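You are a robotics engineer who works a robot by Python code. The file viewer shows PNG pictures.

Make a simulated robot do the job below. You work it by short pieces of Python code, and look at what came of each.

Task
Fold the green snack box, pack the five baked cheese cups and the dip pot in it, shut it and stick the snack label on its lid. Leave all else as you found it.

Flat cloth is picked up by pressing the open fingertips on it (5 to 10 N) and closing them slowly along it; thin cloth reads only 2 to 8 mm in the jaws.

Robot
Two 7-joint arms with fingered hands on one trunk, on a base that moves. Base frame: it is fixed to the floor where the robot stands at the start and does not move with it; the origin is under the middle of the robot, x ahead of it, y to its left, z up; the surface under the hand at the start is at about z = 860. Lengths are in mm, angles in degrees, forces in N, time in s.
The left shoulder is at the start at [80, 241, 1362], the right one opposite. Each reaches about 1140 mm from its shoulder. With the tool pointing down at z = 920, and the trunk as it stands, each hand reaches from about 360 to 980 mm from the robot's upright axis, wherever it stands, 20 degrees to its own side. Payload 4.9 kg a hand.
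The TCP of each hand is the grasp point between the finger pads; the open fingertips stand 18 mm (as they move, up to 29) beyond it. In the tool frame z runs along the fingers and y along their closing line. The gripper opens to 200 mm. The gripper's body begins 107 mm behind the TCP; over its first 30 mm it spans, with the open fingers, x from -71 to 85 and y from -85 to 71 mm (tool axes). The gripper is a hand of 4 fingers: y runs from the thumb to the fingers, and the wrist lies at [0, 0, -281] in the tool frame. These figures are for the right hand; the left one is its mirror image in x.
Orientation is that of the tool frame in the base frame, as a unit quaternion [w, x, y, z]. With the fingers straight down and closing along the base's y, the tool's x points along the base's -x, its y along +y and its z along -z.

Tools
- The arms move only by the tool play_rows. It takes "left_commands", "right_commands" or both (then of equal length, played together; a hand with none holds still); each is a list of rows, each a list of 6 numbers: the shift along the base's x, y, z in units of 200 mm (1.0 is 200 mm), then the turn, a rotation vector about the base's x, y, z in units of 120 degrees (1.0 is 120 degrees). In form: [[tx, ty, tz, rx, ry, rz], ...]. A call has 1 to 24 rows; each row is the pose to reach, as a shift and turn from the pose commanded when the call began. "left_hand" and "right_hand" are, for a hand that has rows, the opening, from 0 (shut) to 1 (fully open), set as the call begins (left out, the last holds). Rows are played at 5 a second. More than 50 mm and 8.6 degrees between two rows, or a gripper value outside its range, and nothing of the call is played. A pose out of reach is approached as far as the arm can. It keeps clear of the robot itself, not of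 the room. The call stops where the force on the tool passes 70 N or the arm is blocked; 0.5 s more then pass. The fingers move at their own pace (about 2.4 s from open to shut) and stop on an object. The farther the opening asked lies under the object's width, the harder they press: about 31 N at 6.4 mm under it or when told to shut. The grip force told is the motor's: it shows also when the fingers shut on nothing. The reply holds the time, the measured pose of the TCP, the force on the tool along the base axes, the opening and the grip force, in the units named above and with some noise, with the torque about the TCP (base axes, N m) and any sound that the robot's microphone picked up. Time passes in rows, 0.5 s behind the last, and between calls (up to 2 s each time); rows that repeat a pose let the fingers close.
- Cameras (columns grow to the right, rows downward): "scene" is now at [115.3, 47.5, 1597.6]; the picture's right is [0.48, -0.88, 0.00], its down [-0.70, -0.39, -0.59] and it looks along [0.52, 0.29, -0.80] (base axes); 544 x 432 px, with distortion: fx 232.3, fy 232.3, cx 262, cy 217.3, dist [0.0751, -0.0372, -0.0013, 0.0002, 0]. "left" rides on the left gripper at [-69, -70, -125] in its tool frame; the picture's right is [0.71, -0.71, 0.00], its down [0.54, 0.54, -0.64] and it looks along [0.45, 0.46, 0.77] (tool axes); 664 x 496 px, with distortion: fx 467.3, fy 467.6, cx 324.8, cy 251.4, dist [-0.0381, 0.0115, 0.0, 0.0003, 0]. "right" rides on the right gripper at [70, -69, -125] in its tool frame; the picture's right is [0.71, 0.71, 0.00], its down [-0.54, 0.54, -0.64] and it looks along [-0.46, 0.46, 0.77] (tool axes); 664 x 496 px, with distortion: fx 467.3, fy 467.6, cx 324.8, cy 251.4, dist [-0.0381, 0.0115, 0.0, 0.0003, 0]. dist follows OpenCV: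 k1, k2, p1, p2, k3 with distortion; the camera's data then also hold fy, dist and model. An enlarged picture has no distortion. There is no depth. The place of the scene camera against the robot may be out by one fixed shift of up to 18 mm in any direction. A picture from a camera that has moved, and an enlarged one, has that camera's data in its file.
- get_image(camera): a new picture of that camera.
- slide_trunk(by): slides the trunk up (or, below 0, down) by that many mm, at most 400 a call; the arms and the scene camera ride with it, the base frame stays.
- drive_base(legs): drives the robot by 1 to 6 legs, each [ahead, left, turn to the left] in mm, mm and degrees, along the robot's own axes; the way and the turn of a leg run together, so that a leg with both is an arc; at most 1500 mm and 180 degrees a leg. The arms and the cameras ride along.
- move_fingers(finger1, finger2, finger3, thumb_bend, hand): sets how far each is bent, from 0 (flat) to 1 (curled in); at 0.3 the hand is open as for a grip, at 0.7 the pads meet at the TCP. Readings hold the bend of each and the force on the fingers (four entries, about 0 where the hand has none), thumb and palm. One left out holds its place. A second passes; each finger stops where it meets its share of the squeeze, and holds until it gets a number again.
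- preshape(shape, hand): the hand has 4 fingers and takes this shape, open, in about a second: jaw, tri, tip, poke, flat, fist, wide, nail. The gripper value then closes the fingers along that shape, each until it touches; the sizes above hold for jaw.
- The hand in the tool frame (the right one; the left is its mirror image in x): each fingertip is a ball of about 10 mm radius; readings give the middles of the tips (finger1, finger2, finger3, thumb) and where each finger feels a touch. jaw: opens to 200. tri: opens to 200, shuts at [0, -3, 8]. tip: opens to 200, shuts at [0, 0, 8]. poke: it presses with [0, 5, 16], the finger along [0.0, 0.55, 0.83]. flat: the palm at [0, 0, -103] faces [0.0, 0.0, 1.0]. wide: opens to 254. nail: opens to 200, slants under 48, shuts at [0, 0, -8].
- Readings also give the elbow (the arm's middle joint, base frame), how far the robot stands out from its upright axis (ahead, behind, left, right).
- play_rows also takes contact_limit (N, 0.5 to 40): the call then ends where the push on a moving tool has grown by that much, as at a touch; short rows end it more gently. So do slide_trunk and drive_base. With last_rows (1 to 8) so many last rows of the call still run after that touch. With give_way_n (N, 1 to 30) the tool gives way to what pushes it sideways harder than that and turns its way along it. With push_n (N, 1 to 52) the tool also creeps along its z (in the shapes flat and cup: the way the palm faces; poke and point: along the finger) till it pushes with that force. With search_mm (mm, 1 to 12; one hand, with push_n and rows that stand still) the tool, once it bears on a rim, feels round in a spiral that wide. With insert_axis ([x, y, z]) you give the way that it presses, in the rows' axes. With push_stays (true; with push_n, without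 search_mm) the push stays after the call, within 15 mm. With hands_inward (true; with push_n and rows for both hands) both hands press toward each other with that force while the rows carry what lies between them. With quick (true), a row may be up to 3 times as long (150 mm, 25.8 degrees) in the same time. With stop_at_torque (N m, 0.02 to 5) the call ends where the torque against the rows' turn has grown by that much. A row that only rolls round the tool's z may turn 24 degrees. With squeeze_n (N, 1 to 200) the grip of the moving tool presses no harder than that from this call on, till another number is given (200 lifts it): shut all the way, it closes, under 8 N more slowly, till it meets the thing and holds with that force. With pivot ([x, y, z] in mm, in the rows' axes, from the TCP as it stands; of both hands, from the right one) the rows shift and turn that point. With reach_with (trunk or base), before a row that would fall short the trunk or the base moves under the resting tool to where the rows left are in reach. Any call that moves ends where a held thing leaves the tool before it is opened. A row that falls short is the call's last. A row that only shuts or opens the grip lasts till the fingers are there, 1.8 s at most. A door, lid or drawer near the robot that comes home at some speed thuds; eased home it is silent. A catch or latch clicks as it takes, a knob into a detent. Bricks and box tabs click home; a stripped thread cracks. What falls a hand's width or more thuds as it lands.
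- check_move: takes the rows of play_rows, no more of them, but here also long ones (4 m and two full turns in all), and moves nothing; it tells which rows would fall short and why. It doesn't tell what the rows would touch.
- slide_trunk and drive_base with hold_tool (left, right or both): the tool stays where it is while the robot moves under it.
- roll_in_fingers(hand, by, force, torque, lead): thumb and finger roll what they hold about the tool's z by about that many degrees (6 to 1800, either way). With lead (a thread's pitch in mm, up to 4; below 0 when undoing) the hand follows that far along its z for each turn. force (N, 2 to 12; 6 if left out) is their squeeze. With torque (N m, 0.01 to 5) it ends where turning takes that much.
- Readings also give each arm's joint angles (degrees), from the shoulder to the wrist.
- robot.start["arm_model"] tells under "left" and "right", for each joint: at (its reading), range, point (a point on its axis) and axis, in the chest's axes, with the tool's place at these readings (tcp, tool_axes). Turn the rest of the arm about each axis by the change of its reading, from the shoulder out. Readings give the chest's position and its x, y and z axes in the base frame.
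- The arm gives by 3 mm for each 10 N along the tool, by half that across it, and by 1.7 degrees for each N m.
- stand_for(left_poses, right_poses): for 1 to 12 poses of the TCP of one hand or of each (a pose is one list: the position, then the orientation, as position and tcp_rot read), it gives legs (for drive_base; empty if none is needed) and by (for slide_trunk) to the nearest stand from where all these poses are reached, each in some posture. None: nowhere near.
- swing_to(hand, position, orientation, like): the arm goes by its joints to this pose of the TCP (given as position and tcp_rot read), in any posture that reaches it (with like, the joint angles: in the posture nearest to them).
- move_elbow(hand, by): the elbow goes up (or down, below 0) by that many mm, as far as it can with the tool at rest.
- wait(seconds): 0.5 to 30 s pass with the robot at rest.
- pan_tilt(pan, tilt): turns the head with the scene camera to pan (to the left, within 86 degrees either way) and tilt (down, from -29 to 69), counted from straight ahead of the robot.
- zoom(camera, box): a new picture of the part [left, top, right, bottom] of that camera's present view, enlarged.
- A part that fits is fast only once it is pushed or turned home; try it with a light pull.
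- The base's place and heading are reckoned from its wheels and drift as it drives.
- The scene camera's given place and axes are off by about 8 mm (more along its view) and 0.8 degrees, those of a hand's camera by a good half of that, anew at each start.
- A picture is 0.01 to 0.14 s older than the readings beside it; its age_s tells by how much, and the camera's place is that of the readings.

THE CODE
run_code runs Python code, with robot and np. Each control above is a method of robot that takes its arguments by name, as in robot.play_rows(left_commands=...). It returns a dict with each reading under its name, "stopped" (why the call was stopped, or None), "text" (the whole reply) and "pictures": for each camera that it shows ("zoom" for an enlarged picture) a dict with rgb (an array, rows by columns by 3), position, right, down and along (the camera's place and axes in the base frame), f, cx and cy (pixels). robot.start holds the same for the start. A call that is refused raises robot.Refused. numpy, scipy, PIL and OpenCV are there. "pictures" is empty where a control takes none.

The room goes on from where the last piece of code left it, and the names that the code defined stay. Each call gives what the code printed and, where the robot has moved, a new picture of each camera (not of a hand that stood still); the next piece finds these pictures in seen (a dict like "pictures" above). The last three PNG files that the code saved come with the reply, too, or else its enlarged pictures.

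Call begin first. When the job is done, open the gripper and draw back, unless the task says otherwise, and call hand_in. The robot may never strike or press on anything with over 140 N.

Request:
begin()

```text
The code runs in /workdir/runs/start0.
time: 0.0
left_position: [416.4, 592.5, 1077.6]
left_tcp_rot: [-0.001, 0.001, 1.0, -0.001]
left_wrist_force: [-0.2, -0.5, 0.4]
left_moment: [0.02, -0.01, -0.01]
left_grip_width: 200.2
left_gripper_force: 0.1
left_shape: jaw
left_bend: [0.3, 0.3, 0.3, 0.3]
left_finger forces: [0.0, 0.0, 0.0, 0.0, 0.0, 0.0]
left_fingertips: [[-109.7, 0.1, 8.8], [0.0, 109.3, 8.2], [110.3, -1.0, 7.6], [-0.1, -109.7, 7.4]]
left_joint angles: [-78.8, -66.4, 105.7, 123.4, 77.3, -115.2, 106.0]
left_elbow: [39.5, 656.0, 1194.5]
right_position: [585.6, 44.9, 1162.2]
right_tcp_rot: [-0.001, 0.0, 1.0, -0.001]
right_wrist_force: [0.1, 0.5, -0.2]
right_moment: [-0.02, -0.02, 0.05]
right_grip_width: 199.9
right_gripper_force: 0.0
right_shape: jaw
right_bend: [0.3, 0.3, 0.3, 0.3]
right_finger forces: [0.1, 0.1, 0.0, 0.0, 0.0, 0.0]
right_fingertips: [[109.8, -0.9, 7.6], [0.2, 108.9, 8.7], [-108.6, 0.7, 7.8], [0.6, -110.3, 7.2]]
right_joint angles: [16.5, 76.3, -67.2, 106.5, 82.2, -115.3, -4.5]
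right_elbow: [508.5, -329.1, 1271.4]
trunk travel left (down, up): [-380.0, 460.0]
robot x, y, heading: [2.3, -1.9, 0.1]
stands out: [706.0, 300.0, 739.0, 403.0]
chest position: [5.4, 2.6, 1362.0]
chest axes: [[1.0, 0.0, -0.0035], [0.0, 1.0, -0.0023], [0.0035, 0.0023, 1.0]]
head pan, tilt: [28.8, 53.3]
at 0 s; pictures: scene, right, left
```

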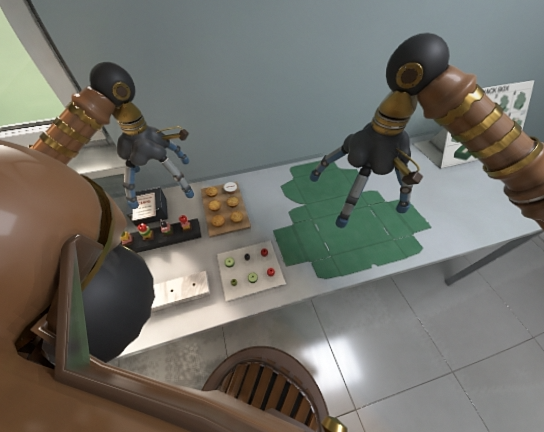

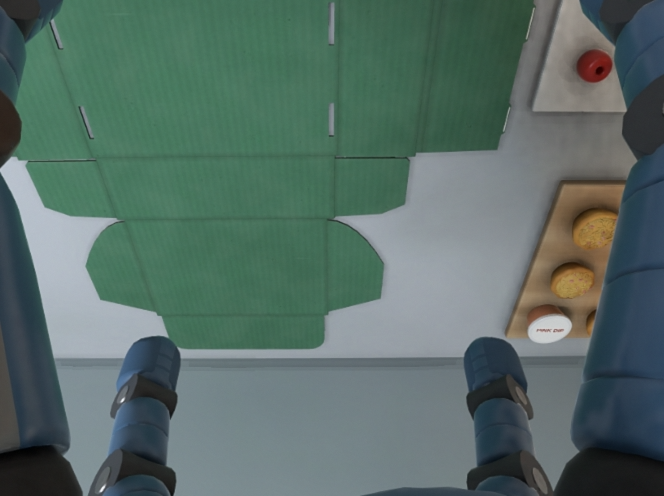

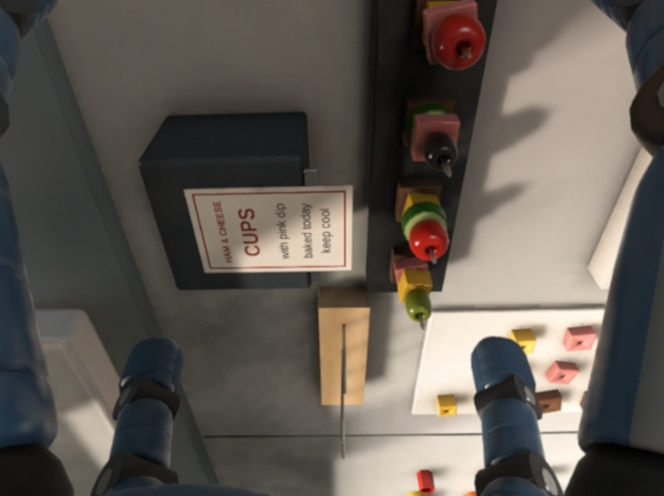

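```python
print(robot.start.keys())
print(robot.start['pictures']['scene'].keys())
for k,v in robot.start['pictures'].items():
    print(k,{a:b for a,b in v.items() if a!='rgb'})
print(robot.start['arm_model'])
r=robot.zoom(camera='scene',box=[420,70,544,180])
r=robot.zoom(camera='scene',box=[260,150,450,300])
r=robot.zoom(camera='scene',box=[110,160,300,320])
```

```text
dict_keys(['stopped', 'text', 'time', 'left_position', 'left_tcp_rot', 'left_wrist_force', 'left_moment', 'left_grip_width', 'left_gripper_force', 'left_shape', 'left_bend', 'left_finger forces', 'left_fingertips', 'left_joint angles', 'left_elbow', 'right_position', 'right_tcp_rot', 'right_wrist_force', 'right_moment', 'right_grip_width', 'right_gripper_force', 'right_shape', 'right_bend', 'right_finger forces', 'right_fingertips', 'right_joint angles', 'right_elbow', 'trunk travel left (down, up)', 'robot x, y, heading', 'stands out', 'chest position', 'chest axes', 'head pan, tilt', 'pictures', 'arm_model'])
dict_keys(['position', 'right', 'down', 'along', 'f', 'cx', 'cy', 'fy', 'dist', 'model', 'age_s', 'rgb'])
scene {'position': array([ 115.3,   47.5, 1597.6]), 'right': array([ 4.823e-01, -8.760e-01,  3.000e-04]), 'down': array([-0.7042, -0.3879, -0.5947]), 'along': array([ 0.5211,  0.2866, -0.804 ]), 'f': 232.3, 'cx': 262.0, 'cy': 217.3, 'fy': 232.3, 'dist': array([ 0.0751, -0.0372, -0.0013,  0.0002,  0.    ]), 'model': 'radial', 'age_s': 0.137}
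right {'position': array([ 517. ,  -25.6, 1286.8]), 'right': array([-7.067e-01,  7.076e-01, -1.000e-04]), 'down': array([0.5425, 0.5418, 0.6421]), 'along': array([ 0.4543,  0.4537, -0.7667]), 'f': 467.3, 'cx': 324.8, 'cy': 251.4, 'fy': 467.6, 'dist': array([-0.0381,  0.0115,  0.    ,  0.0003,  0.    ]), 'model': 'radial', 'age_s': 0.132}
left {'position': array([ 486.5,  521.1, 1202.8]), 'right': array([-0.7074, -0.7069, -0.0009]), 'down': array([-0.5413,  0.5409,  0.6437]), 'along': array([-0.4545,  0.4558, -0.7652]), 'f': 467.3, 'cx': 324.8, 'cy': 251.4, 'fy': 467.6, 'dist': array([-0.0381,  0.0115,  0.    ,  0.0003,  0.    ]), 'model': 'radial', 'age_s': 0.11}
{'left': {'at': [-78.75, -66.44, 105.68, 123.42, 77.28, -115.16, 106.0], 'range': [[-107.0, 107.0], [-66.0, 124.0], [-147.0, 147.0], [2.0, 147.0], [-164.0, 164.0], [-115.0, 115.0], [-172.0, 172.0]], 'point': [[74.8, 237.6, 111.3], [75.2, 237.8, 1.0], [51.4, 358.6, -52.5], [34.0, 652.4, -166.7], [163.5, 657.0, -118.0], [407.0, 586.6, 2.5], [407.5, 586.9, -67.5]], 'axis': [[-0.0035, -0.0023, 1.0], [-0.9808, -0.1951, -0.0039], [0.1774, -0.9, 0.3983], [0.3433, -0.3227, -0.8821], [-0.8675, 0.2509, -0.4295], [-0.2755, -0.9613, -0.0052], [-0.006, -0.0037, 1.0]], 'slides': [False, False, False, False, False, False, False], 'tcp': [408.7, 587.6, -278.2], 'tool_axes': [[-1.0, -0.0001, -0.006], [-0.0001, 1.0, 0.0037], [0.006, 0.0037, -1.0]]}, 'right': {'at': [16.5, 76.32, -67.18, 106.52, 82.24, -115.3, -4.54], 'range': [[-107.0, 107.0], [-66.0, 124.0], [-147.0, 147.0], [2.0, 147.0], [-164.0, 164.0], [-115.0, 115.0], [-172.0, 172.0]], 'point': [[74.8, -244.3, 110.2], [75.2, -244.1, -0.1], [200.3, -281.0, -31.5], [506.6, -331.7, -89.0], [556.8, -213.7, -36.9], [576.1, 38.9, 84.1], [576.6, 39.1, 14.1]], 'axis': [[0.0035, 0.0023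, -1.0], [-0.2839, -0.9588, -0.0032], [0.9325, -0.2754, -0.2338], [0.0957, -0.4358, 0.8949], [0.0688, 0.8998, 0.4308], [0.9969, -0.0791, 0.0058], [0.0061, 0.0034, -1.0]], 'slides': [False, False, False, False, False, False, False], 'tcp': [577.8, 39.8, -196.6], 'tool_axes': [[-1.0, -0.0001, -0.0061], [-0.0001, 1.0, 0.0034], [0.0061, 0.0034, -1.0]]}}
at 0 s; pictures: 002_zoom.png, 003_zoom.png, 004_zoom.png
```

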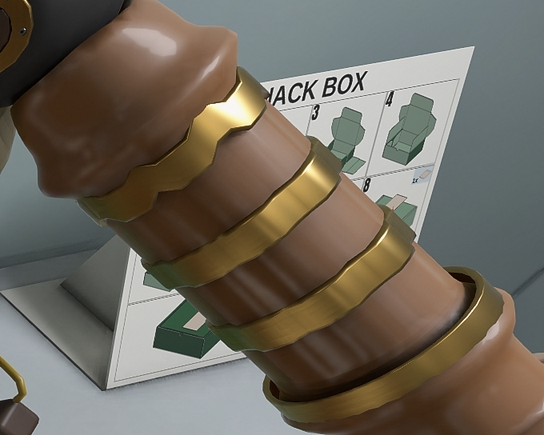

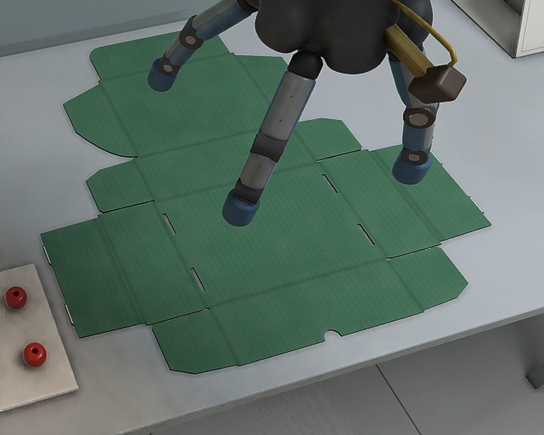

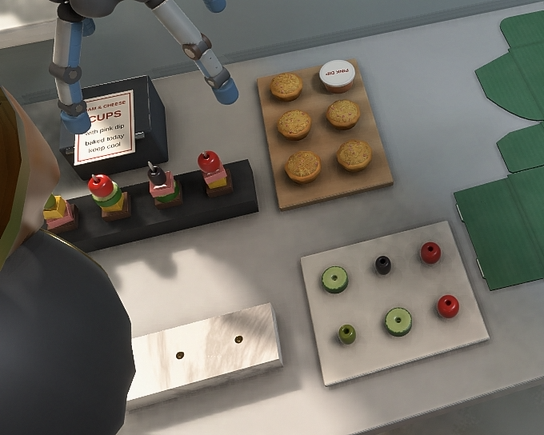

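```python
import cv2, json, os
from scipy.spatial.transform import Rotation as Rot
from PIL import Image
np.set_printoptions(precision=1, suppress=True, linewidth=160)
def ray(p,u,v):
    K=np.array([[p['f'],0,p['cx']],[0,p.get('fy',p['f']),p['cy']],[0,0,1.]])
    d=p.get('dist',None)
    if d is None: x=np.array([(u-p['cx'])/p['f'],(v-p['cy'])/p.get('fy',p['f'])])
    else: x=cv2.undistortPoints(np.array([[[u,v]]],float),K,np.array(d,float))[0,0]
    r=x[0]*np.array(p['right'])+x[1]*np.array(p['down'])+np.array(p['along'])
    return np.array(p['position'],float), r/np.linalg.norm(r)
def onz(p,u,v,z=860):
    o,r=ray(p,u,v); return o+r*(z-o[2])/r[2]
def proj(p,P):
    P=np.atleast_2d(np.array(P,float))-np.array(p['position'])
    c=np.stack([P@np.array(p['right']),P@np.array(p['down']),P@np.array(p['along'])],1)
    K=np.array([[p['f'],0,p['cx']],[0,p.get('fy',p['f']),p['cy']],[0,0,1.]])
    d=p.get('dist',None)
    d=np.zeros(5) if d is None else np.array(d,float)
    return cv2.projectPoints(c,np.zeros(3),np.zeros(3),K,d)[0][:,0,:]
def tri(obs):
    A=np.zeros((3,3));b=np.zeros(3)
    for p,u,v in obs:
        o,r=ray(p,u,v);M=np.eye(3)-np.outer(r,r);A+=M;b+=M@o
    X=np.linalg.solve(A,b)
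    res=[np.linalg.norm(np.cross(X-ray(p,u,v)[0],ray(p,u,v)[1])) for p,u,v in obs]
    return X,np.array(res)
S0=robot.start['pictures']
p=S0['scene']
for n,uv in dict(card_l=(442,168),card_r=(505,150),tab_front_r=(540,232),tab_front_l=(140,350),back=(250,172),back2=(430,138),cups=(224,209),dip=(230,187),frontwall_l=(343,277),frontwall_r=(406,258),lidtip=(292,167)).items():
    print(n,onz(p,*uv))
p=S0['right']
for n,uv in dict(a=(335,157),b=(95,159),c=(330,218),d=(124,220),e=(327,314),f=(160,315),g=(325,347),h=(500,150),i=(418,153)).items():
    print(n,onz(p,*uv))
print(robot.start['text'])
```

```text
card_l [1226.2 -267.4  860. ]
card_r [1503.7 -515.8  860. ]
tab_front_r [1022.9 -611.4  860. ]
tab_front_l [ 39.6 384.3 860. ]
back [793.6 483.6 860. ]
back2 [1439.6 -193.8  860. ]
cups [555.7 465.3 860. ]
dip [669.9 511.7 860. ]
frontwall_l [507.8 -40.4 860. ]
frontwall_r [ 678.9 -205.2  860. ]
lidtip [917.1 328.6 860. ]
a [673.7 145.6 860. ]
b [849.5 -28.5 860. ]
c [731.1 196.5 860. ]
d [898.2  32.8 860. ]
e [845.3 306.5 860. ]
f [1006.8  148.5  860. ]
g [896.7 354.  860. ]
h [549.6 257.9 860. ]
i [610.9 201.9 860. ]
time: 0.0
left_position: [416.4, 592.5, 1077.6]
left_tcp_rot: [-0.001, 0.001, 1.0, -0.001]
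left_wrist_force: [-0.2, -0.5, 0.4]
left_moment: [0.02, -0.01, -0.01]
left_grip_width: 200.2
left_gripper_force: 0.1
left_shape: jaw
left_bend: [0.3, 0.3, 0.3, 0.3]
left_finger forces: [0.0, 0.0, 0.0, 0.0, 0.0, 0.0]
left_fingertips: [[-109.7, 0.1, 8.8], [0.0, 109.3, 8.2], [110.3, -1.0, 7.6], [-0.1, -109.7, 7.4]]
left_joint angles: [-78.8, -66.4, 105.7, 123.4, 77.3, -115.2, 106.0]
left_elbow: [39.5, 656.0, 1194.5]
right_position: [585.6, 44.9, 1162.2]
right_tcp_rot: [-0.001, 0.0, 1.0, -0.001]
right_wrist_force: [0.1, 0.5, -0.2]
right_moment: [-0.02, -0.02, 0.05]
right_grip_width: 199.9
right_gripper_force: 0.0
right_shape: jaw
right_bend: [0.3, 0.3, 0.3, 0.3]
right_finger forces: [0.1, 0.1, 0.0, 0.0, 0.0, 0.0]
right_fingertips: [[109.8, -0.9, 7.6], [0.2, 108.9, 8.7], [-108.6, 0.7, 7.8], [0.6, -110.3, 7.2]]
right_joint angles: [16.5, 76.3, -67.2, 106.5, 82.2, -115.3, -4.5]
right_elbow: [508.5, -329.1, 1271.4]
trunk travel left (down, up): [-380.0, 460.0]
robot x, y, heading: [2.3, -1.9, 0.1]
stands out: [706.0, 300.0, 739.0, 403.0]
chest position: [5.4, 2.6, 1362.0]
chest axes: [[1.0, 0.0, -0.0035], [0.0, 1.0, -0.0023], [0.0035, 0.0023, 1.0]]
head pan, tilt: [28.8, 53.3]
at 0 s; pictures: none, as the robot has not moved
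```

```python
def save(p,name,scale=1):
    im=Image.fromarray(np.asarray(p['rgb']).astype(np.uint8))
    if scale!=1: im=im.resize((int(im.width*scale),int(im.height*scale)),Image.LANCZOS)
    im.save(name)
r=robot.pan_tilt(pan=80,tilt=45); print(r['text'][:200])
p=robot.get_image(camera='scene')['pictures']['scene']; save(p,'a.png',1.6)
r=robot.pan_tilt(pan=-40,tilt=45)
p=robot.get_image(camera='scene')['pictures']['scene']; save(p,'b.png',1.6)
r=robot.pan_tilt(pan=-5,tilt=30)
```

```text
time: 1.6
left_position: [416.5, 592.5, 1077.2]
left_tcp_rot: [-0.001, 0.001, 1.0, -0.001]
left_wrist_force: [-0.7, 0.0, 0.0]
left_moment: [-0.03, -0.01, -0.01]
left_grip_width: 200.2
left_gripper_for
at 5 s; pictures: scene, a.png, b.png
```

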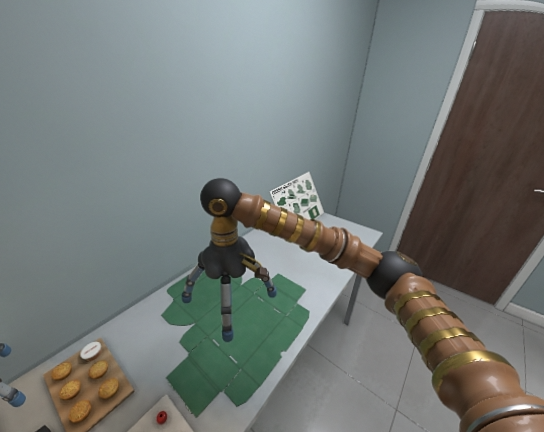

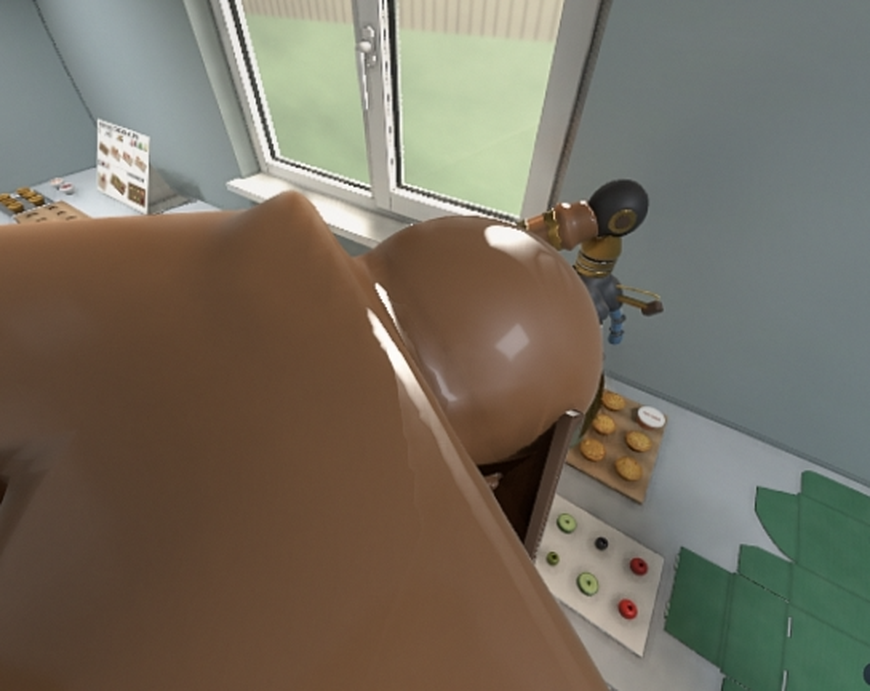

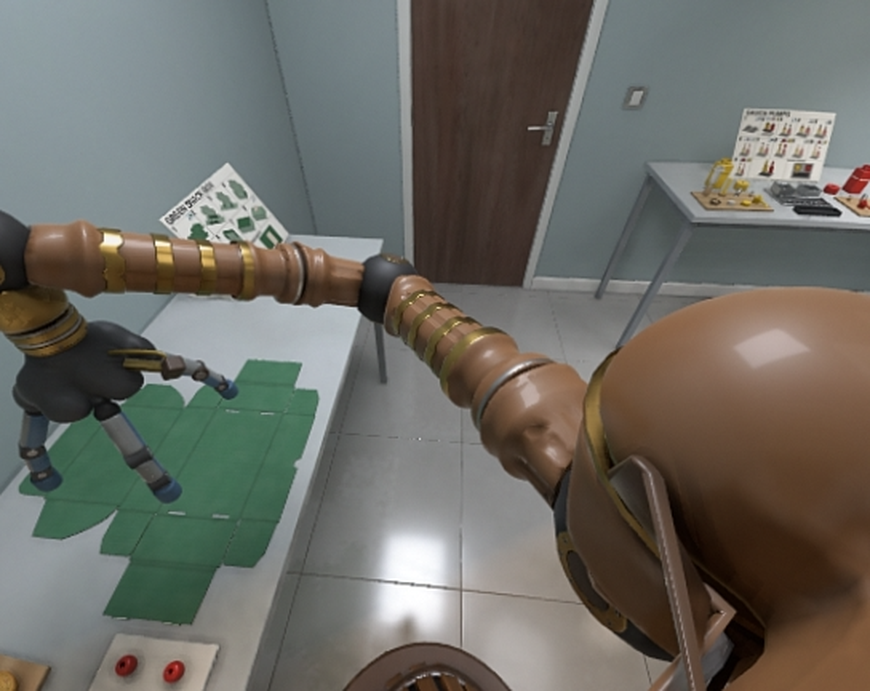

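```python
r=robot.drive_base(legs=[[300,-400,0],[0,0,45]]); print(r['text'])
r=robot.pan_tilt(pan=0,tilt=50)
```

```text
time: 10.2
left_position: [200.6, 317.7, 1078.1]
left_tcp_rot: [0.001, -0.363, 0.932, -0.001]
left_wrist_force: [-0.7, 0.4, 0.6]
left_moment: [0.01, -0.01, 0.04]
left_grip_width: 200.2
left_gripper_force: 0.0
left_shape: jaw
left_bend: [0.3, 0.3, 0.3, 0.3]
left_finger forces: [0.0, 0.1, 0.0, 0.0, 0.0, 0.0]
left_fingertips: [[-109.7, 0.1, 8.8], [0.0, 109.3, 8.2], [110.3, -1.0, 7.6], [-0.1, -109.7, 7.4]]
left_joint angles: [-78.8, -66.4, 105.7, 123.4, 77.4, -115.1, 106.0]
left_elbow: [-121.5, 108.4, 1193.2]
right_position: [695.7, 30.0, 1162.1]
right_tcp_rot: [0.0, -0.363, 0.932, -0.003]
right_wrist_force: [-0.9, -0.4, 0.0]
right_moment: [-0.04, -0.01, -0.01]
right_grip_width: 199.9
right_gripper_force: 0.0
right_shape: jaw
right_bend: [0.3, 0.3, 0.3, 0.3]
right_finger forces: [0.1, 0.0, 0.0, 0.0, 0.0, 0.0]
right_fingertips: [[109.8, -0.9, 7.6], [0.2, 108.9, 8.7], [-108.6, 0.7, 7.8], [0.6, -110.3, 7.2]]
right_joint angles: [16.5, 76.4, -67.2, 106.4, 82.3, -115.4, -4.6]
right_elbow: [892.2, -296.5, 1270.4]
trunk travel left (down, up): [-380.0, 460.0]
robot x, y, heading: [292.1, -401.4, 42.4]
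stands out: [706.0, 300.0, 740.0, 401.0]
chest position: [294.8, -394.7, 1361.8]
chest axes: [[0.7377, 0.6751, -0.0031], [-0.6751, 0.7377, -0.0031], [0.0002, 0.0044, 1.0]]
head pan, tilt: [-5.0, 29.9]
at 11 s; pictures: scene, right, left
```

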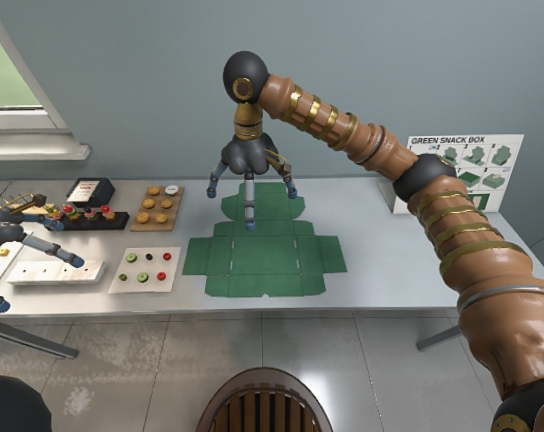

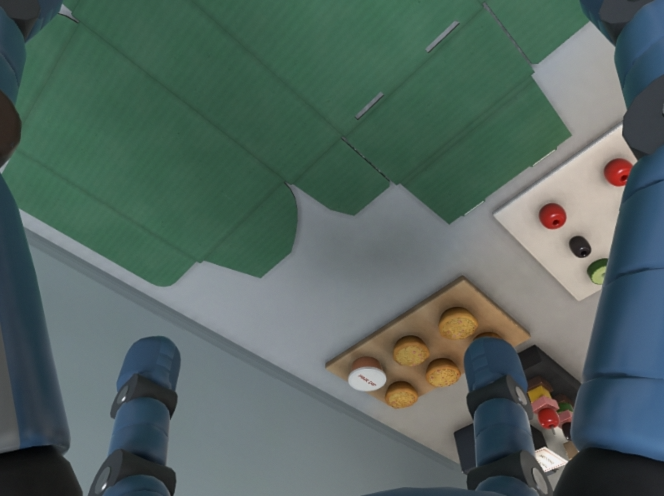

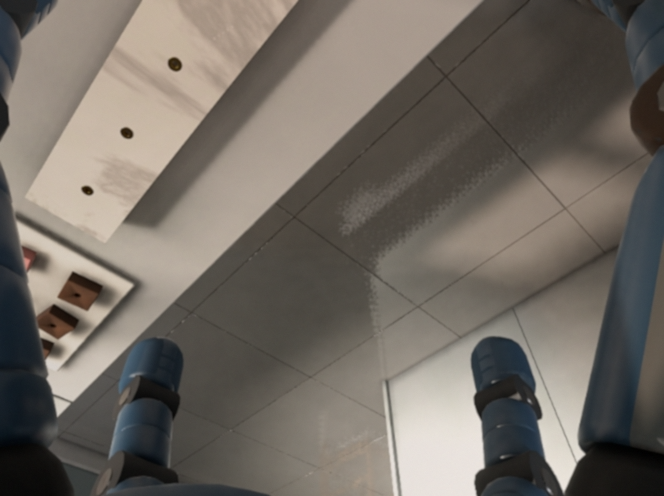

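```python
HEAD=np.radians(45)
def setframe(h):
    global RW,HEAD
    HEAD=h
    # columns: u (right), v (ahead), z in base axes
    RW=np.array([[np.sin(h),np.cos(h),0],[-np.cos(h),np.sin(h),0],[0,0,1.]])
setframe(np.radians(42.4))
ORG=np.array([0,0,0.])
def W(P): return (np.array(P,float)-ORG)@RW      # base -> work
def B(P): return np.array(P,float)@RW.T+ORG      # work -> base
last={'r':robot.wait(seconds=0.5)}
def q2R(q): return Rot.from_quat([q[1],q[2],q[3],q[0]]).as_matrix()
def R2q(R):
    q=Rot.from_matrix(R).as_quat(); return [float(q[3]),float(q[0]),float(q[1]),float(q[2])]
def pose(h,r=None):
    r=r or last['r']
    return W(r[h+'_position']), RW.T@q2R(r[h+'_tcp_rot'])
def st(h=None,r=None):
    r=r or last['r']
    for hh in ([h] if h else ['left','right']):
        if hh+'_position' not in r: continue
        P,R=pose(hh,r)
        print(hh,'P',P,'z',np.round(R[:,2],2).tolist(),'y',np.round(R[:,1],2).tolist(),'F',np.array(r[hh+'_wrist_force'])@RW,'w',r[hh+'_grip_width'],'g',r[hh+'_gripper_force'],'J',r[hh+'_joint angles'],'elb',W(r[hh+'_elbow']))
    if r.get('stopped'): print('STOPPED',r['stopped'])
st()
print(W([292.1,-401.4,0]))
print(last['r'].keys())
r=robot.move_elbow(hand='right',by=-250); last['r']=r; st('right')
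```

```text
left P [ -98.   365.  1077.7] z [0.0, -0.0, -1.0] y [-1.0, 0.0, -0.0] F [0.1 0.3 0. ] w 200.2 g 0.1 J [-78.8, -66.4, 105.7, 123.4, 77.3, -115.2, 106.0] elb [-161.4  -17.6 1195.3]
right P [ 448.8  533.2 1160.9] z [0.0, -0.0, -1.0] y [-1.0, -0.0, -0.0] F [-0.  -0.6 -0.1] w 199.9 g 0.1 J [16.5, 76.3, -67.2, 106.4, 82.3, -115.4, -4.6] elb [ 820.6  458.9 1270.4]
[493.4 -55.    0. ]
dict_keys(['stopped', 'text', 'time', 'left_position', 'left_tcp_rot', 'left_wrist_force', 'left_mean force', 'left_moment', 'left_grip_width', 'left_gripper_force', 'left_shape', 'left_bend', 'left_finger forces', 'left_fingertips', 'left_joint angles', 'left_elbow', 'right_position', 'right_tcp_rot', 'right_wrist_force', 'right_mean force', 'right_moment', 'right_grip_width', 'right_gripper_force', 'right_shape', 'right_bend', 'right_finger forces', 'right_fingertips', 'right_joint angles', 'right_elbow', 'trunk travel left (down, up)', 'robot x, y, heading', 'stands out', 'chest position', 'chest axes', 'head pan, tilt', 'pictures'])
right P [ 448.8  533.2 1160.9] z [0.0, -0.0, -1.0] y [-1.0, -0.0, -0.0] F [ 0.6 -0.3  0.2] w 199.9 g 0.0 J [16.5, 76.3, -67.2, 106.5, 82.3, -115.4, -4.6] elb [ 820.6  458.9 1270.4]
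at 12 s; pictures: scene
```

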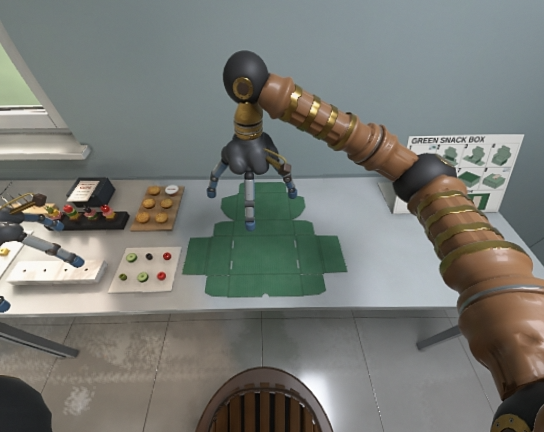

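```python
cmd={}
def sync(h=None):
    for hh in ([h] if h else ['left','right']): cmd[hh]=pose(hh)
sync()
def Rz(a): return Rot.from_euler('z',a,degrees=True).as_matrix()
def Rx(a): return Rot.from_euler('x',a,degrees=True).as_matrix()
def Ry(a): return Rot.from_euler('y',a,degrees=True).as_matrix()
def mkR(z,y):
    z=np.array(z,float);z/=np.linalg.norm(z);y=np.array(y,float);y-=z*(y@z);y/=np.linalg.norm(y)
    return np.stack([np.cross(y,z),y,z],1)
def ang(A,Bm): return np.degrees(np.linalg.norm(Rot.from_matrix(Bm@A.T).as_rotvec()))
def interp(a,b,t):
    rv=Rot.from_matrix(b[1]@a[1].T).as_rotvec()
    return (a[0]+(b[0]-a[0])*t, Rot.from_rotvec(rv*t).as_matrix()@a[1])
def row(c,p):
    d=RW@(p[0]-c[0])/200
    rv=RW@Rot.from_matrix(p[1]@c[1].T).as_rotvec()
    return [float(x) for x in d]+[float(x) for x in np.degrees(rv)/120]
def upd(r):
    rr=dict(last['r']); rr.update(r); last['r']=rr; last['raw']=r
    return r
def extra(r):
    keys=set(k for k in r.keys())
    for l in r['text'].split('\n'):
        k=l.split(':')[0]
        if not (k.startswith('left_') or k.startswith('right_') or k in ('time','trunk travel left (down, up)','robot x, y, heading','stands out','chest position','chest axes','head pan, tilt')) and l.strip(): print('  >>',l)
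def play(paths,hands=None,**kw):
    # paths: {hand:[(P,R),...]} dense rows
    n=max(len(v) for v in paths.values())
    paths={h:list(v)+[v[-1]]*(n-len(v)) for h,v in paths.items()}
    i=0;r=None
    while i<n:
        j=min(i+24,n)
        # keep total turn per call below 170 deg
        while any(ang(cmd[h][1],v[k][1])>115 for h,v in paths.items() for k in range(i,j)): j-=1
        a=dict(kw)
        for h,v in paths.items():
            a[h+'_commands']=[row(cmd[h],p) for p in v[i:j]]
            if hands and h in hands and i==0: a[h+'_hand']=float(hands[h])
        r=upd(robot.play_rows(**a)); extra(r)
        if r['stopped']:
            for h in paths: sync(h)
            return r
        for h,v in paths.items(): cmd[h]=v[j-1]
        for h in paths:
            e=np.linalg.norm(pose(h)[0]-cmd[h][0]); ea=ang(pose(h)[1],cmd[h][1])
            if (e>12 or ea>5) and 'push_n' not in kw and 'give_way_n' not in kw:
                print('  !! off',h,round(e,1),round(ea,1)); 
                for hh in paths: sync(hh)
                r['stopped']='off'; return r
        i=j
    if 'push_n' in kw or 'give_way_n' in kw:
        for h in paths: sync(h)
    return r
def dense(a,wps,step=30,astep=7):
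    out=[]
    for w in wps:
        w=(np.array(w[0],float) if w[0] is not None else a[0], w[1] if w[1] is not None else a[1])
        n=int(max(1,np.ceil(np.linalg.norm(w[0]-a[0])/step),np.ceil(ang(a[1],w[1])/astep)))
        out+=[interp(a,w,(k+1)/n) for k in range(n)]; a=w
    return out
def go(h,P=None,R=None,step=30,astep=7,hand=None,hold=0,quiet=False,**kw):
    d=dense(cmd[h],[(P,R)],step,astep); d+=[d[-1]]*hold
    r=play({h:d},{h:hand} if hand is not None else None,**kw)
    if not quiet: st(h)
    return r
def rel(h,d,**kw): return go(h,cmd[h][0]+np.array(d,float),**kw)
def chk(h,wps):
    a=cmd[h]
    rows=[row(a,(np.array(w[0],float),w[1])) for w in wps]
    r=robot.check_move(**{h+'_commands':rows}); return r['text']
def swing(h,P,R,like=None):
    kw=dict(hand=h,position=[float(x) for x in B(P)],orientation=R2q(RW@R))
    if like is not None: kw['like']=[float(x) for x in like]
    r=upd(robot.swing_to(**kw)); extra(r); sync(h); 
    if not r['stopped']: cmd[h]=(np.array(P,float),R)
    st(h); return r
def trunk(by,**kw):
    r=upd(robot.slide_trunk(by=by,**kw)); extra(r); sync(); return r
def pic(c): return robot.get_image(camera=c)['pictures'][c]
def zm(c,box): return robot.zoom(camera=c,box=[int(b) for b in box])['pictures']['zoom']
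def wz(p,u,v,z=860): return W(onz(p,u,v,z))
r=trunk(200,hold_tool='both'); st()
```

```text
left P [ -98.   365.  1077.4] z [0.0, -0.0, -1.0] y [-1.0, 0.0, -0.0] F [-0.5  0.5  0.1] w 200.2 g 0.0 J [-71.3, -55.2, 85.1, 116.7, 56.5, -101.2, 96.2] elb [-106.4  -50.3 1303.7]
right P [ 448.8  533.1 1160.4] z [0.0, -0.0, -1.0] y [-1.0, -0.0, -0.0] F [ 0.  -0.1 -0.2] w 199.9 g 0.1 J [21.3, 63.6, -82.8, 105.2, 65.7, -103.1, -10.6] elb [ 842.4  417.9 1366.9]
at 16 s; pictures: scene
```

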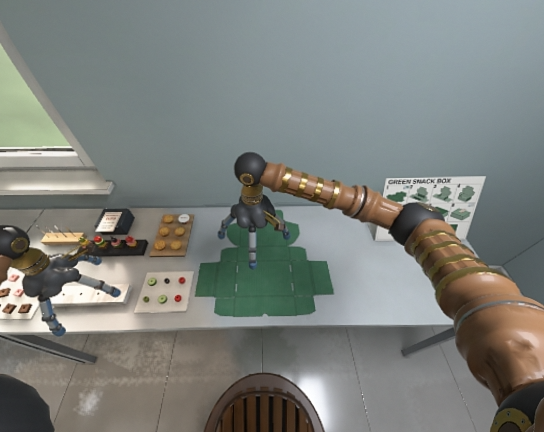

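```python
p=seen['scene']
print(wz(p,375,240),wz(p,470,240),wz(p,371,225))
R0=mkR([0,0,-1],[-1,0,0])
CAM={'right':(np.array([70,-69,-125.]),np.array([-0.4543,0.4537,0.7667])),'left':(np.array([-69,-70,-125.]),np.array([0.4545,0.4558,0.7652]))}
R=Rz(-60)@R0
d=R@CAM['right'][1]; ax=np.cross(d,[0,0,1]); ax/=np.linalg.norm(ax)
R=Rot.from_rotvec(ax*np.radians(20)).as_matrix()@R
print(R@CAM['right'][1])
P=np.array([1050,480,1130.])
print(chk('right',[(P,R)]))
```

```text
[1036.   722.8  860. ] [1476.1  725.5  860. ] [1044.4  814.4  860. ]
[ 0.2  0.8 -0.5]
every row is in reach
right fingertips at the last pose, as now bent (base frame): [[965.0, -416.0, 1097.0], [1094.0, -350.0, 1150.0], [1164.0, -487.0, 1151.0], [1036.0, -554.0, 1098.0]]
at 16 s; pictures: scene
```

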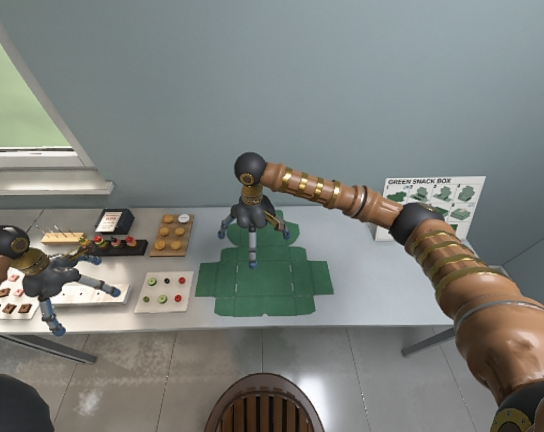

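```python
P=np.array([1180,450,1130.])
r=go('right',P,R)
p=pic('right')
Image.fromarray(p['rgb'][::-1,::-1]).resize((1328,992),Image.LANCZOS).save('a.png')
```

```text
>> right joints allow a turn about the tool's z of: [190.0, -180.0]
  >> right joints allow a turn about the tool's z of: [190.0, -180.0]
right P [1181.2  449.3 1132.5] z [0.09, 0.33, -0.94] y [-0.51, 0.83, 0.24] F [-0.4  0.2  0.5] w 199.9 g 0.1 J [106.6, 76.1, -101.4, 111.0, 64.6, -66.2, -21.3] elb [1159.5  -57.  1448.2]
at 23 s; pictures: scene, right, a.png
```

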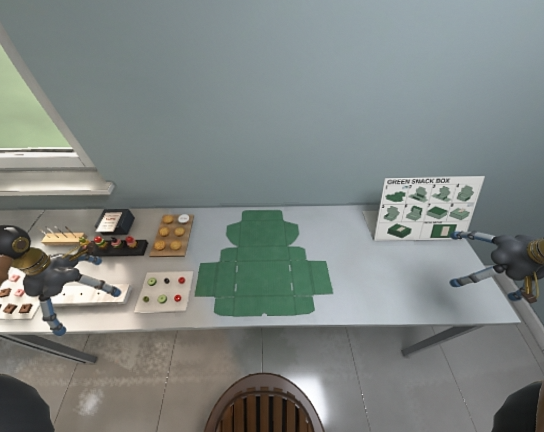

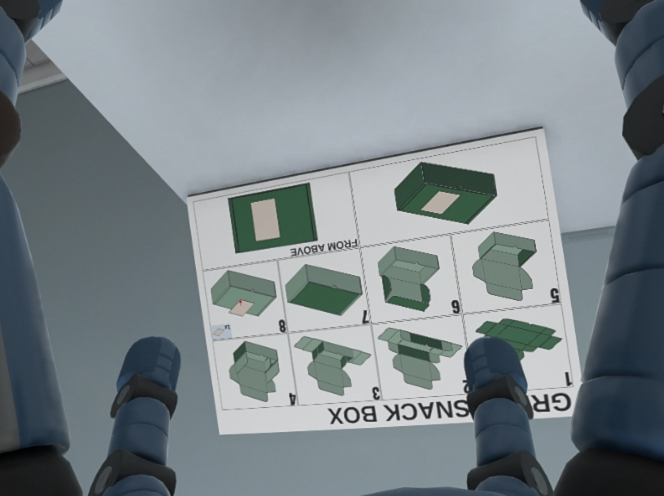

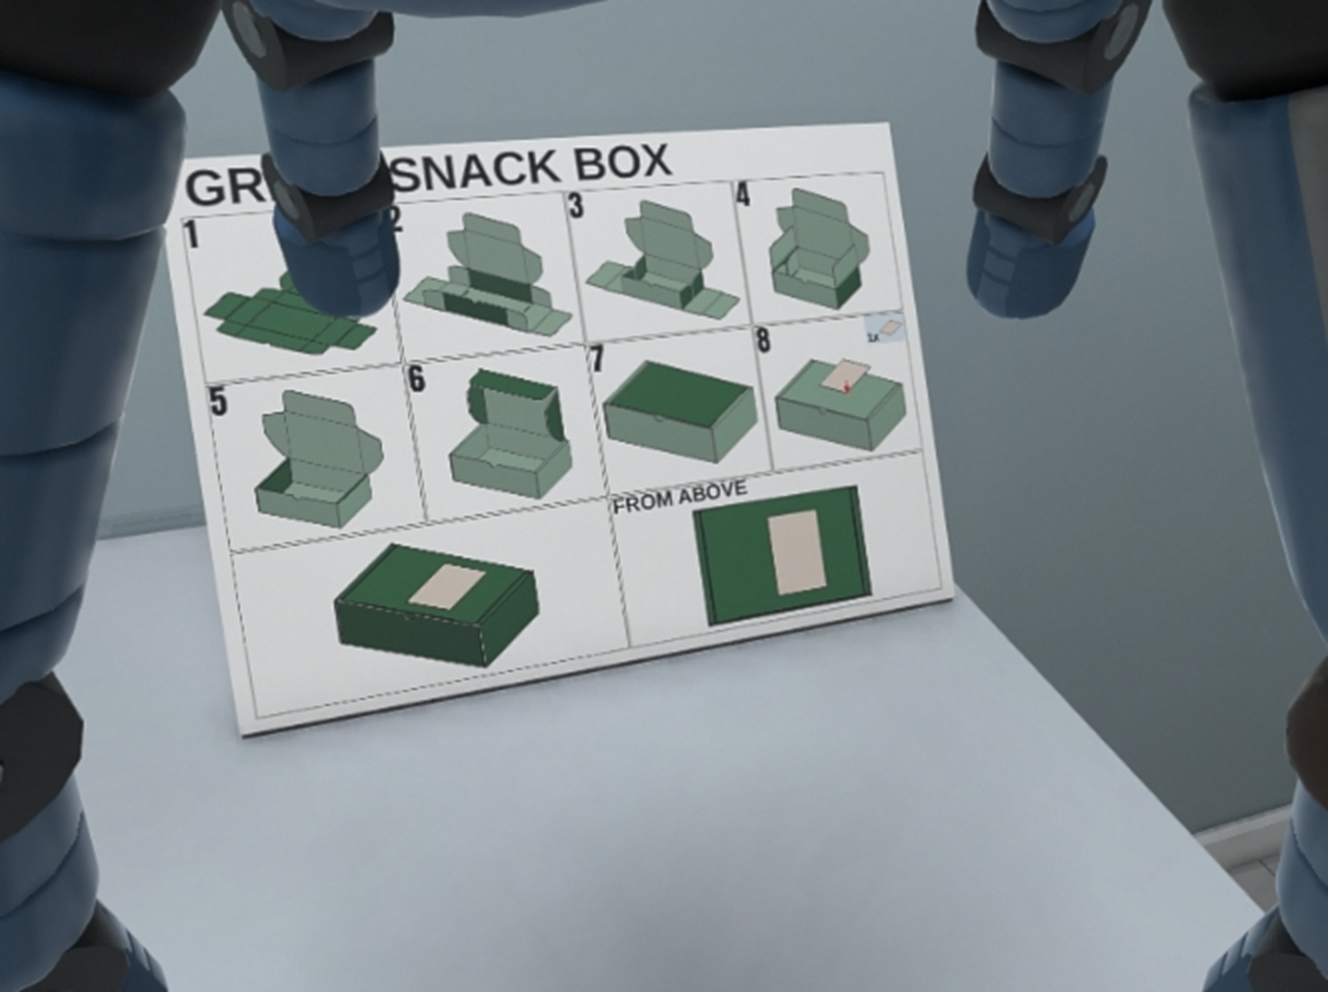

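```python
for n,b in zip('abc',[[370,220,580,400],[200,240,400,420],[200,140,520,290]]):
    z=zm('right',b); Image.fromarray(z['rgb'][::-1,::-1]).resize((int(z['rgb'].shape[1]*1.6),int(z['rgb'].shape[0]*1.6)),Image.LANCZOS).save(n+'.png')
```

```text
at 23 s; pictures: a.png, b.png, c.png
```

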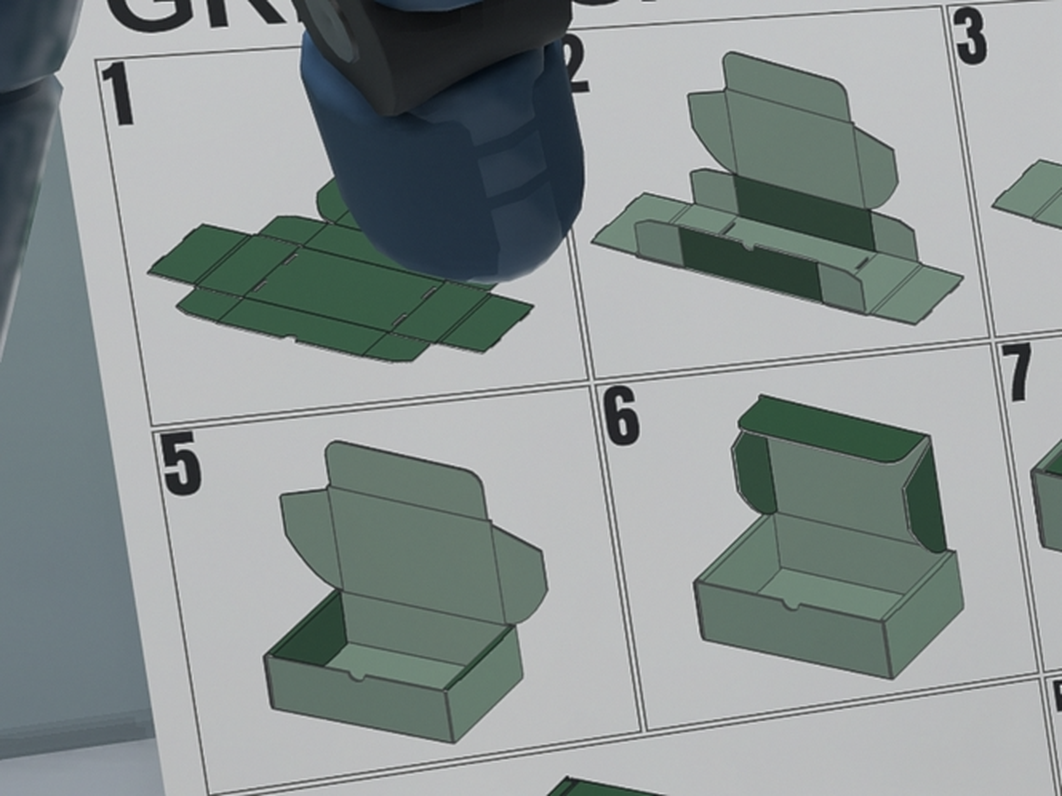

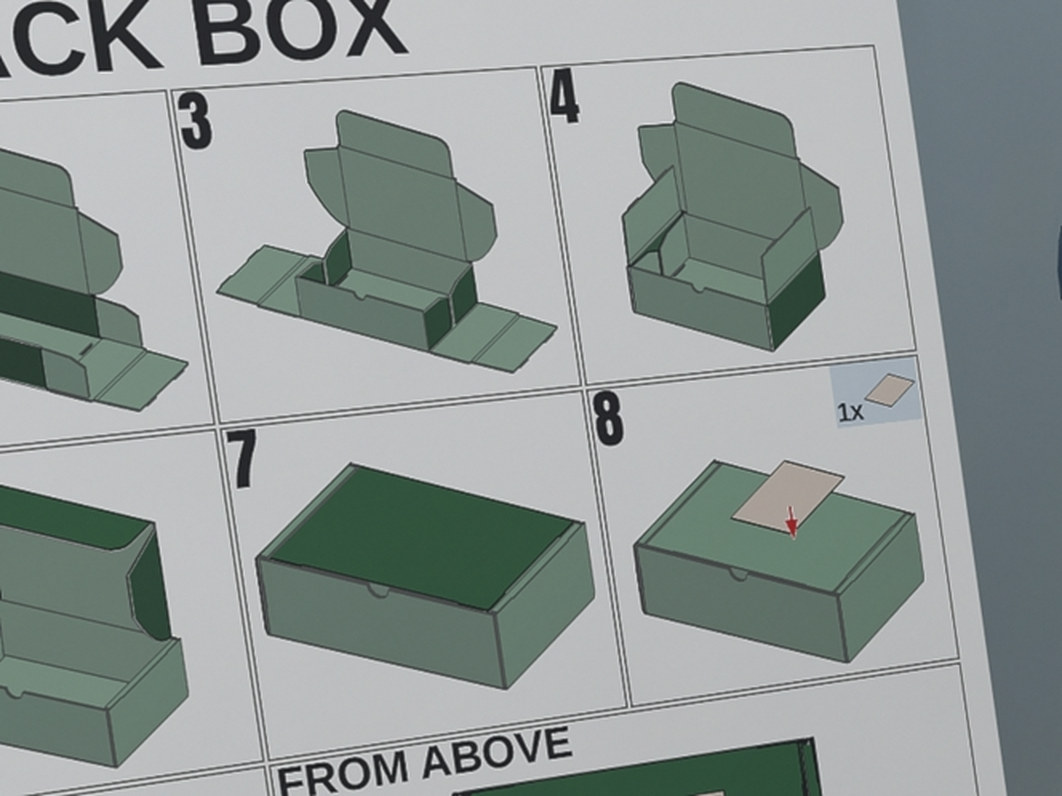

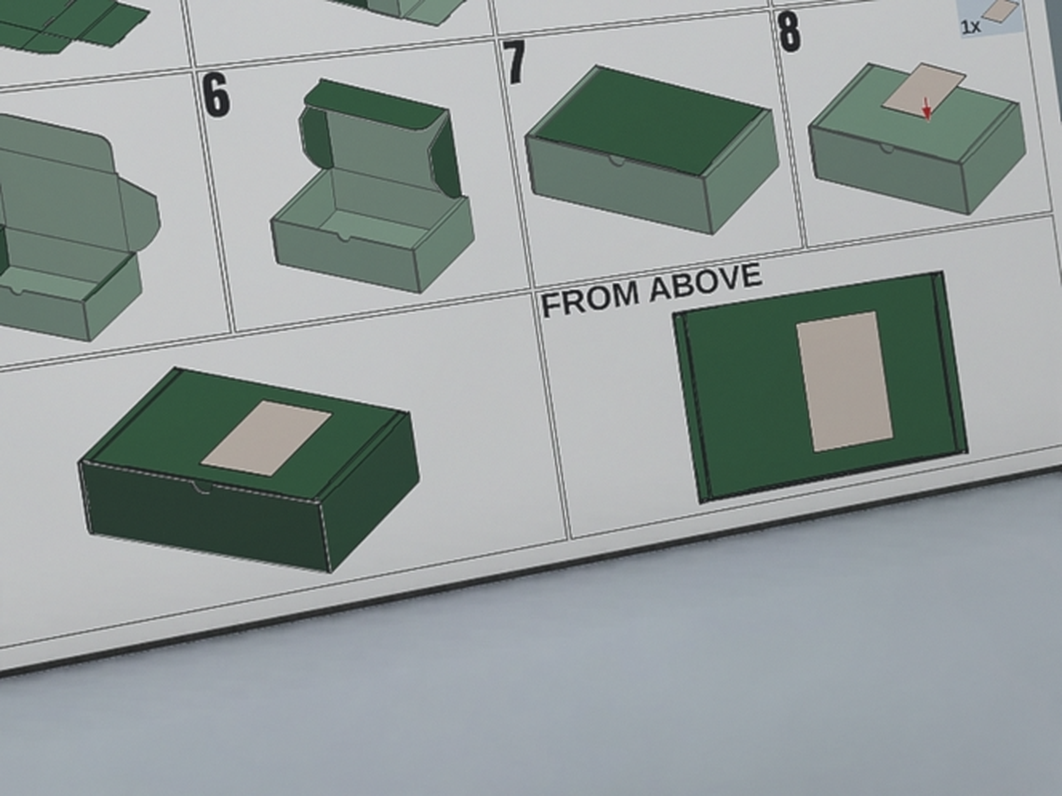

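```python
z=zm('right',[215,170,335,265]); Image.fromarray(z['rgb'][::-1,::-1]).save('c.png'); cardz=z
# camera looking straight down
def camdown(h,psi=0):
    R=Rz(psi)@(R0 if h=='right' else R0)
    d=R@CAM[h][1]; ax=np.cross(d,[0,0,-1]); a=np.arcsin(np.linalg.norm(ax)); ax/=np.linalg.norm(ax)
    return Rot.from_rotvec(ax*a).as_matrix()@R
def camat(h,C,R): return np.array(C,float)-R@CAM[h][0]
R=camdown('right',-135)
print(R)
P=camat('right',[500,520,1330],R);print(P)
print(chk('right',[(P,R)]))
```

```text
[[-0.5  0.5 -0.6]
 [ 0.7  0.7  0. ]
 [ 0.5 -0.5 -0.8]]
[ 495.1  519.4 1171.1]
every row is in reach
right fingertips at the last pose, as now bent (base frame): [[731.0, 83.0, 1216.0], [810.0, -4.0, 1117.0], [697.0, -109.0, 1117.0], [616.0, -21.0, 1216.0]]
at 23 s; pictures: scene, c.png
```

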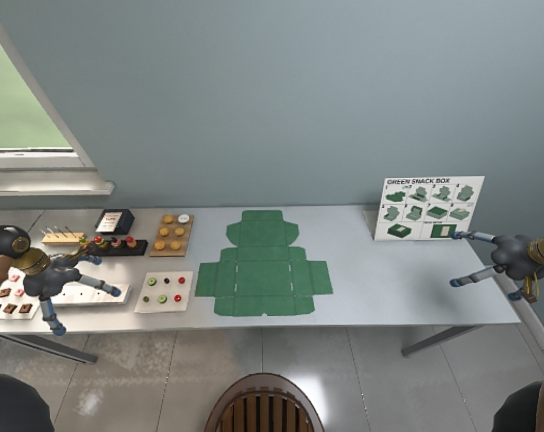

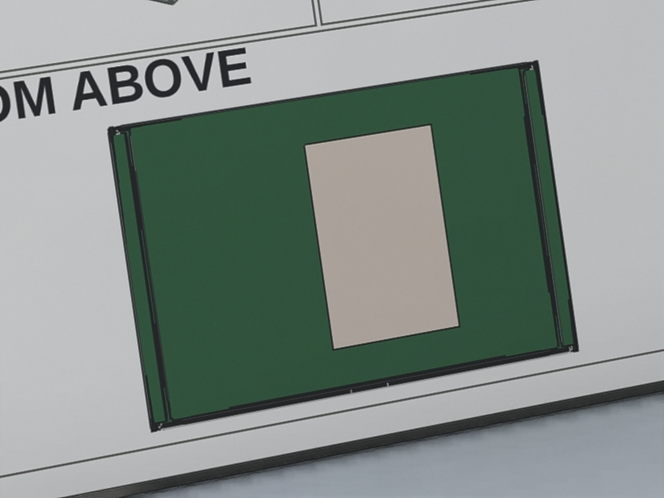

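```python
H=cv2.getPerspectiveTransform(np.float32([[108,127],[539,61],[579,351],[151,432]]),np.float32([[-.5,.5],[.5,.5],[.5,-.5],[-.5,-.5]]))
print(np.round(cv2.perspectiveTransform(np.float32([[[304,145],[431,125],[459,326],[333,350]]]),H),3).tolist())
r=go('right',P,R)
views=[pic('right')]
def ortho(p,u0,u1,v0,v1,z=860,s=2,grid=50,name=None):
    us=np.arange(u0,u1,1/s);vs=np.arange(v1,v0,-1/s)
    U,V=np.meshgrid(us,vs);Pw=np.stack([U.ravel(),V.ravel(),np.full(U.size,z)],1)
    Pb=B(Pw)-np.array(p['position'])
    x=Pb@p['right'];y=Pb@p['down'];zz=Pb@p['along'];x=x/zz;y=y/zz
    d=p.get('dist',None)
    if d is not None:
        r2=x*x+y*y;k=1+d[0]*r2+d[1]*r2*r2
        x,y=x*k+2*d[2]*x*y+d[3]*(r2+2*x*x),y*k+d[2]*(r2+2*y*y)+2*d[3]*x*y
    mx=(x*p['f']+p['cx']).reshape(U.shape).astype(np.float32);my=(y*p.get('fy',p['f'])+p['cy']).reshape(U.shape).astype(np.float32)
    im=cv2.remap(np.ascontiguousarray(p['rgb']),mx,my,cv2.INTER_CUBIC)
    if grid:
        for u in np.arange(np.ceil(u0/grid)*grid,u1,grid):
            X=int(round((u-u0)*s));cv2.line(im,(X,0),(X,12),(255,255,0),1);cv2.putText(im,str(int(u)),(X+2,22),0,0.4,(255,255,0),1)
            for v in np.arange(np.ceil(v0/grid)*grid,v1,grid):
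                Y=int(round((v1-v)*s));cv2.drawMarker(im,(X,Y),(255,255,0),cv2.MARKER_CROSS,5,1)
        for v in np.arange(np.ceil(v0/grid)*grid,v1,grid):
            Y=int(round((v1-v)*s));cv2.putText(im,str(int(v)),(2,Y-2),0,0.4,(255,255,0),1)
    if name: Image.fromarray(im).save(name)
    return im
_=ortho(views[0],200,800,250,900,name='a.png',s=1.7)
```

```text
[[[-0.0729999989271164, 0.34299999475479126], [0.2240000069141388, 0.34200000762939453], [0.22499999403953552, -0.34200000762939453], [-0.07199999690055847, -0.3440000116825104]]]
  >> right joints allow a turn about the tool's z of: [80.0, -270.0]
right P [ 492.   520.3 1171.7] z [-0.64, -0.01, -0.76] y [0.54, 0.71, -0.46] F [-0.  -0.5 -1.3] w 199.9 g 0.1 J [53.3, 49.0, -86.0, 116.5, 75.7, -76.4, 101.3] elb [ 980.1  264.4 1271.9]
at 28 s; pictures: scene, right, a.png
```

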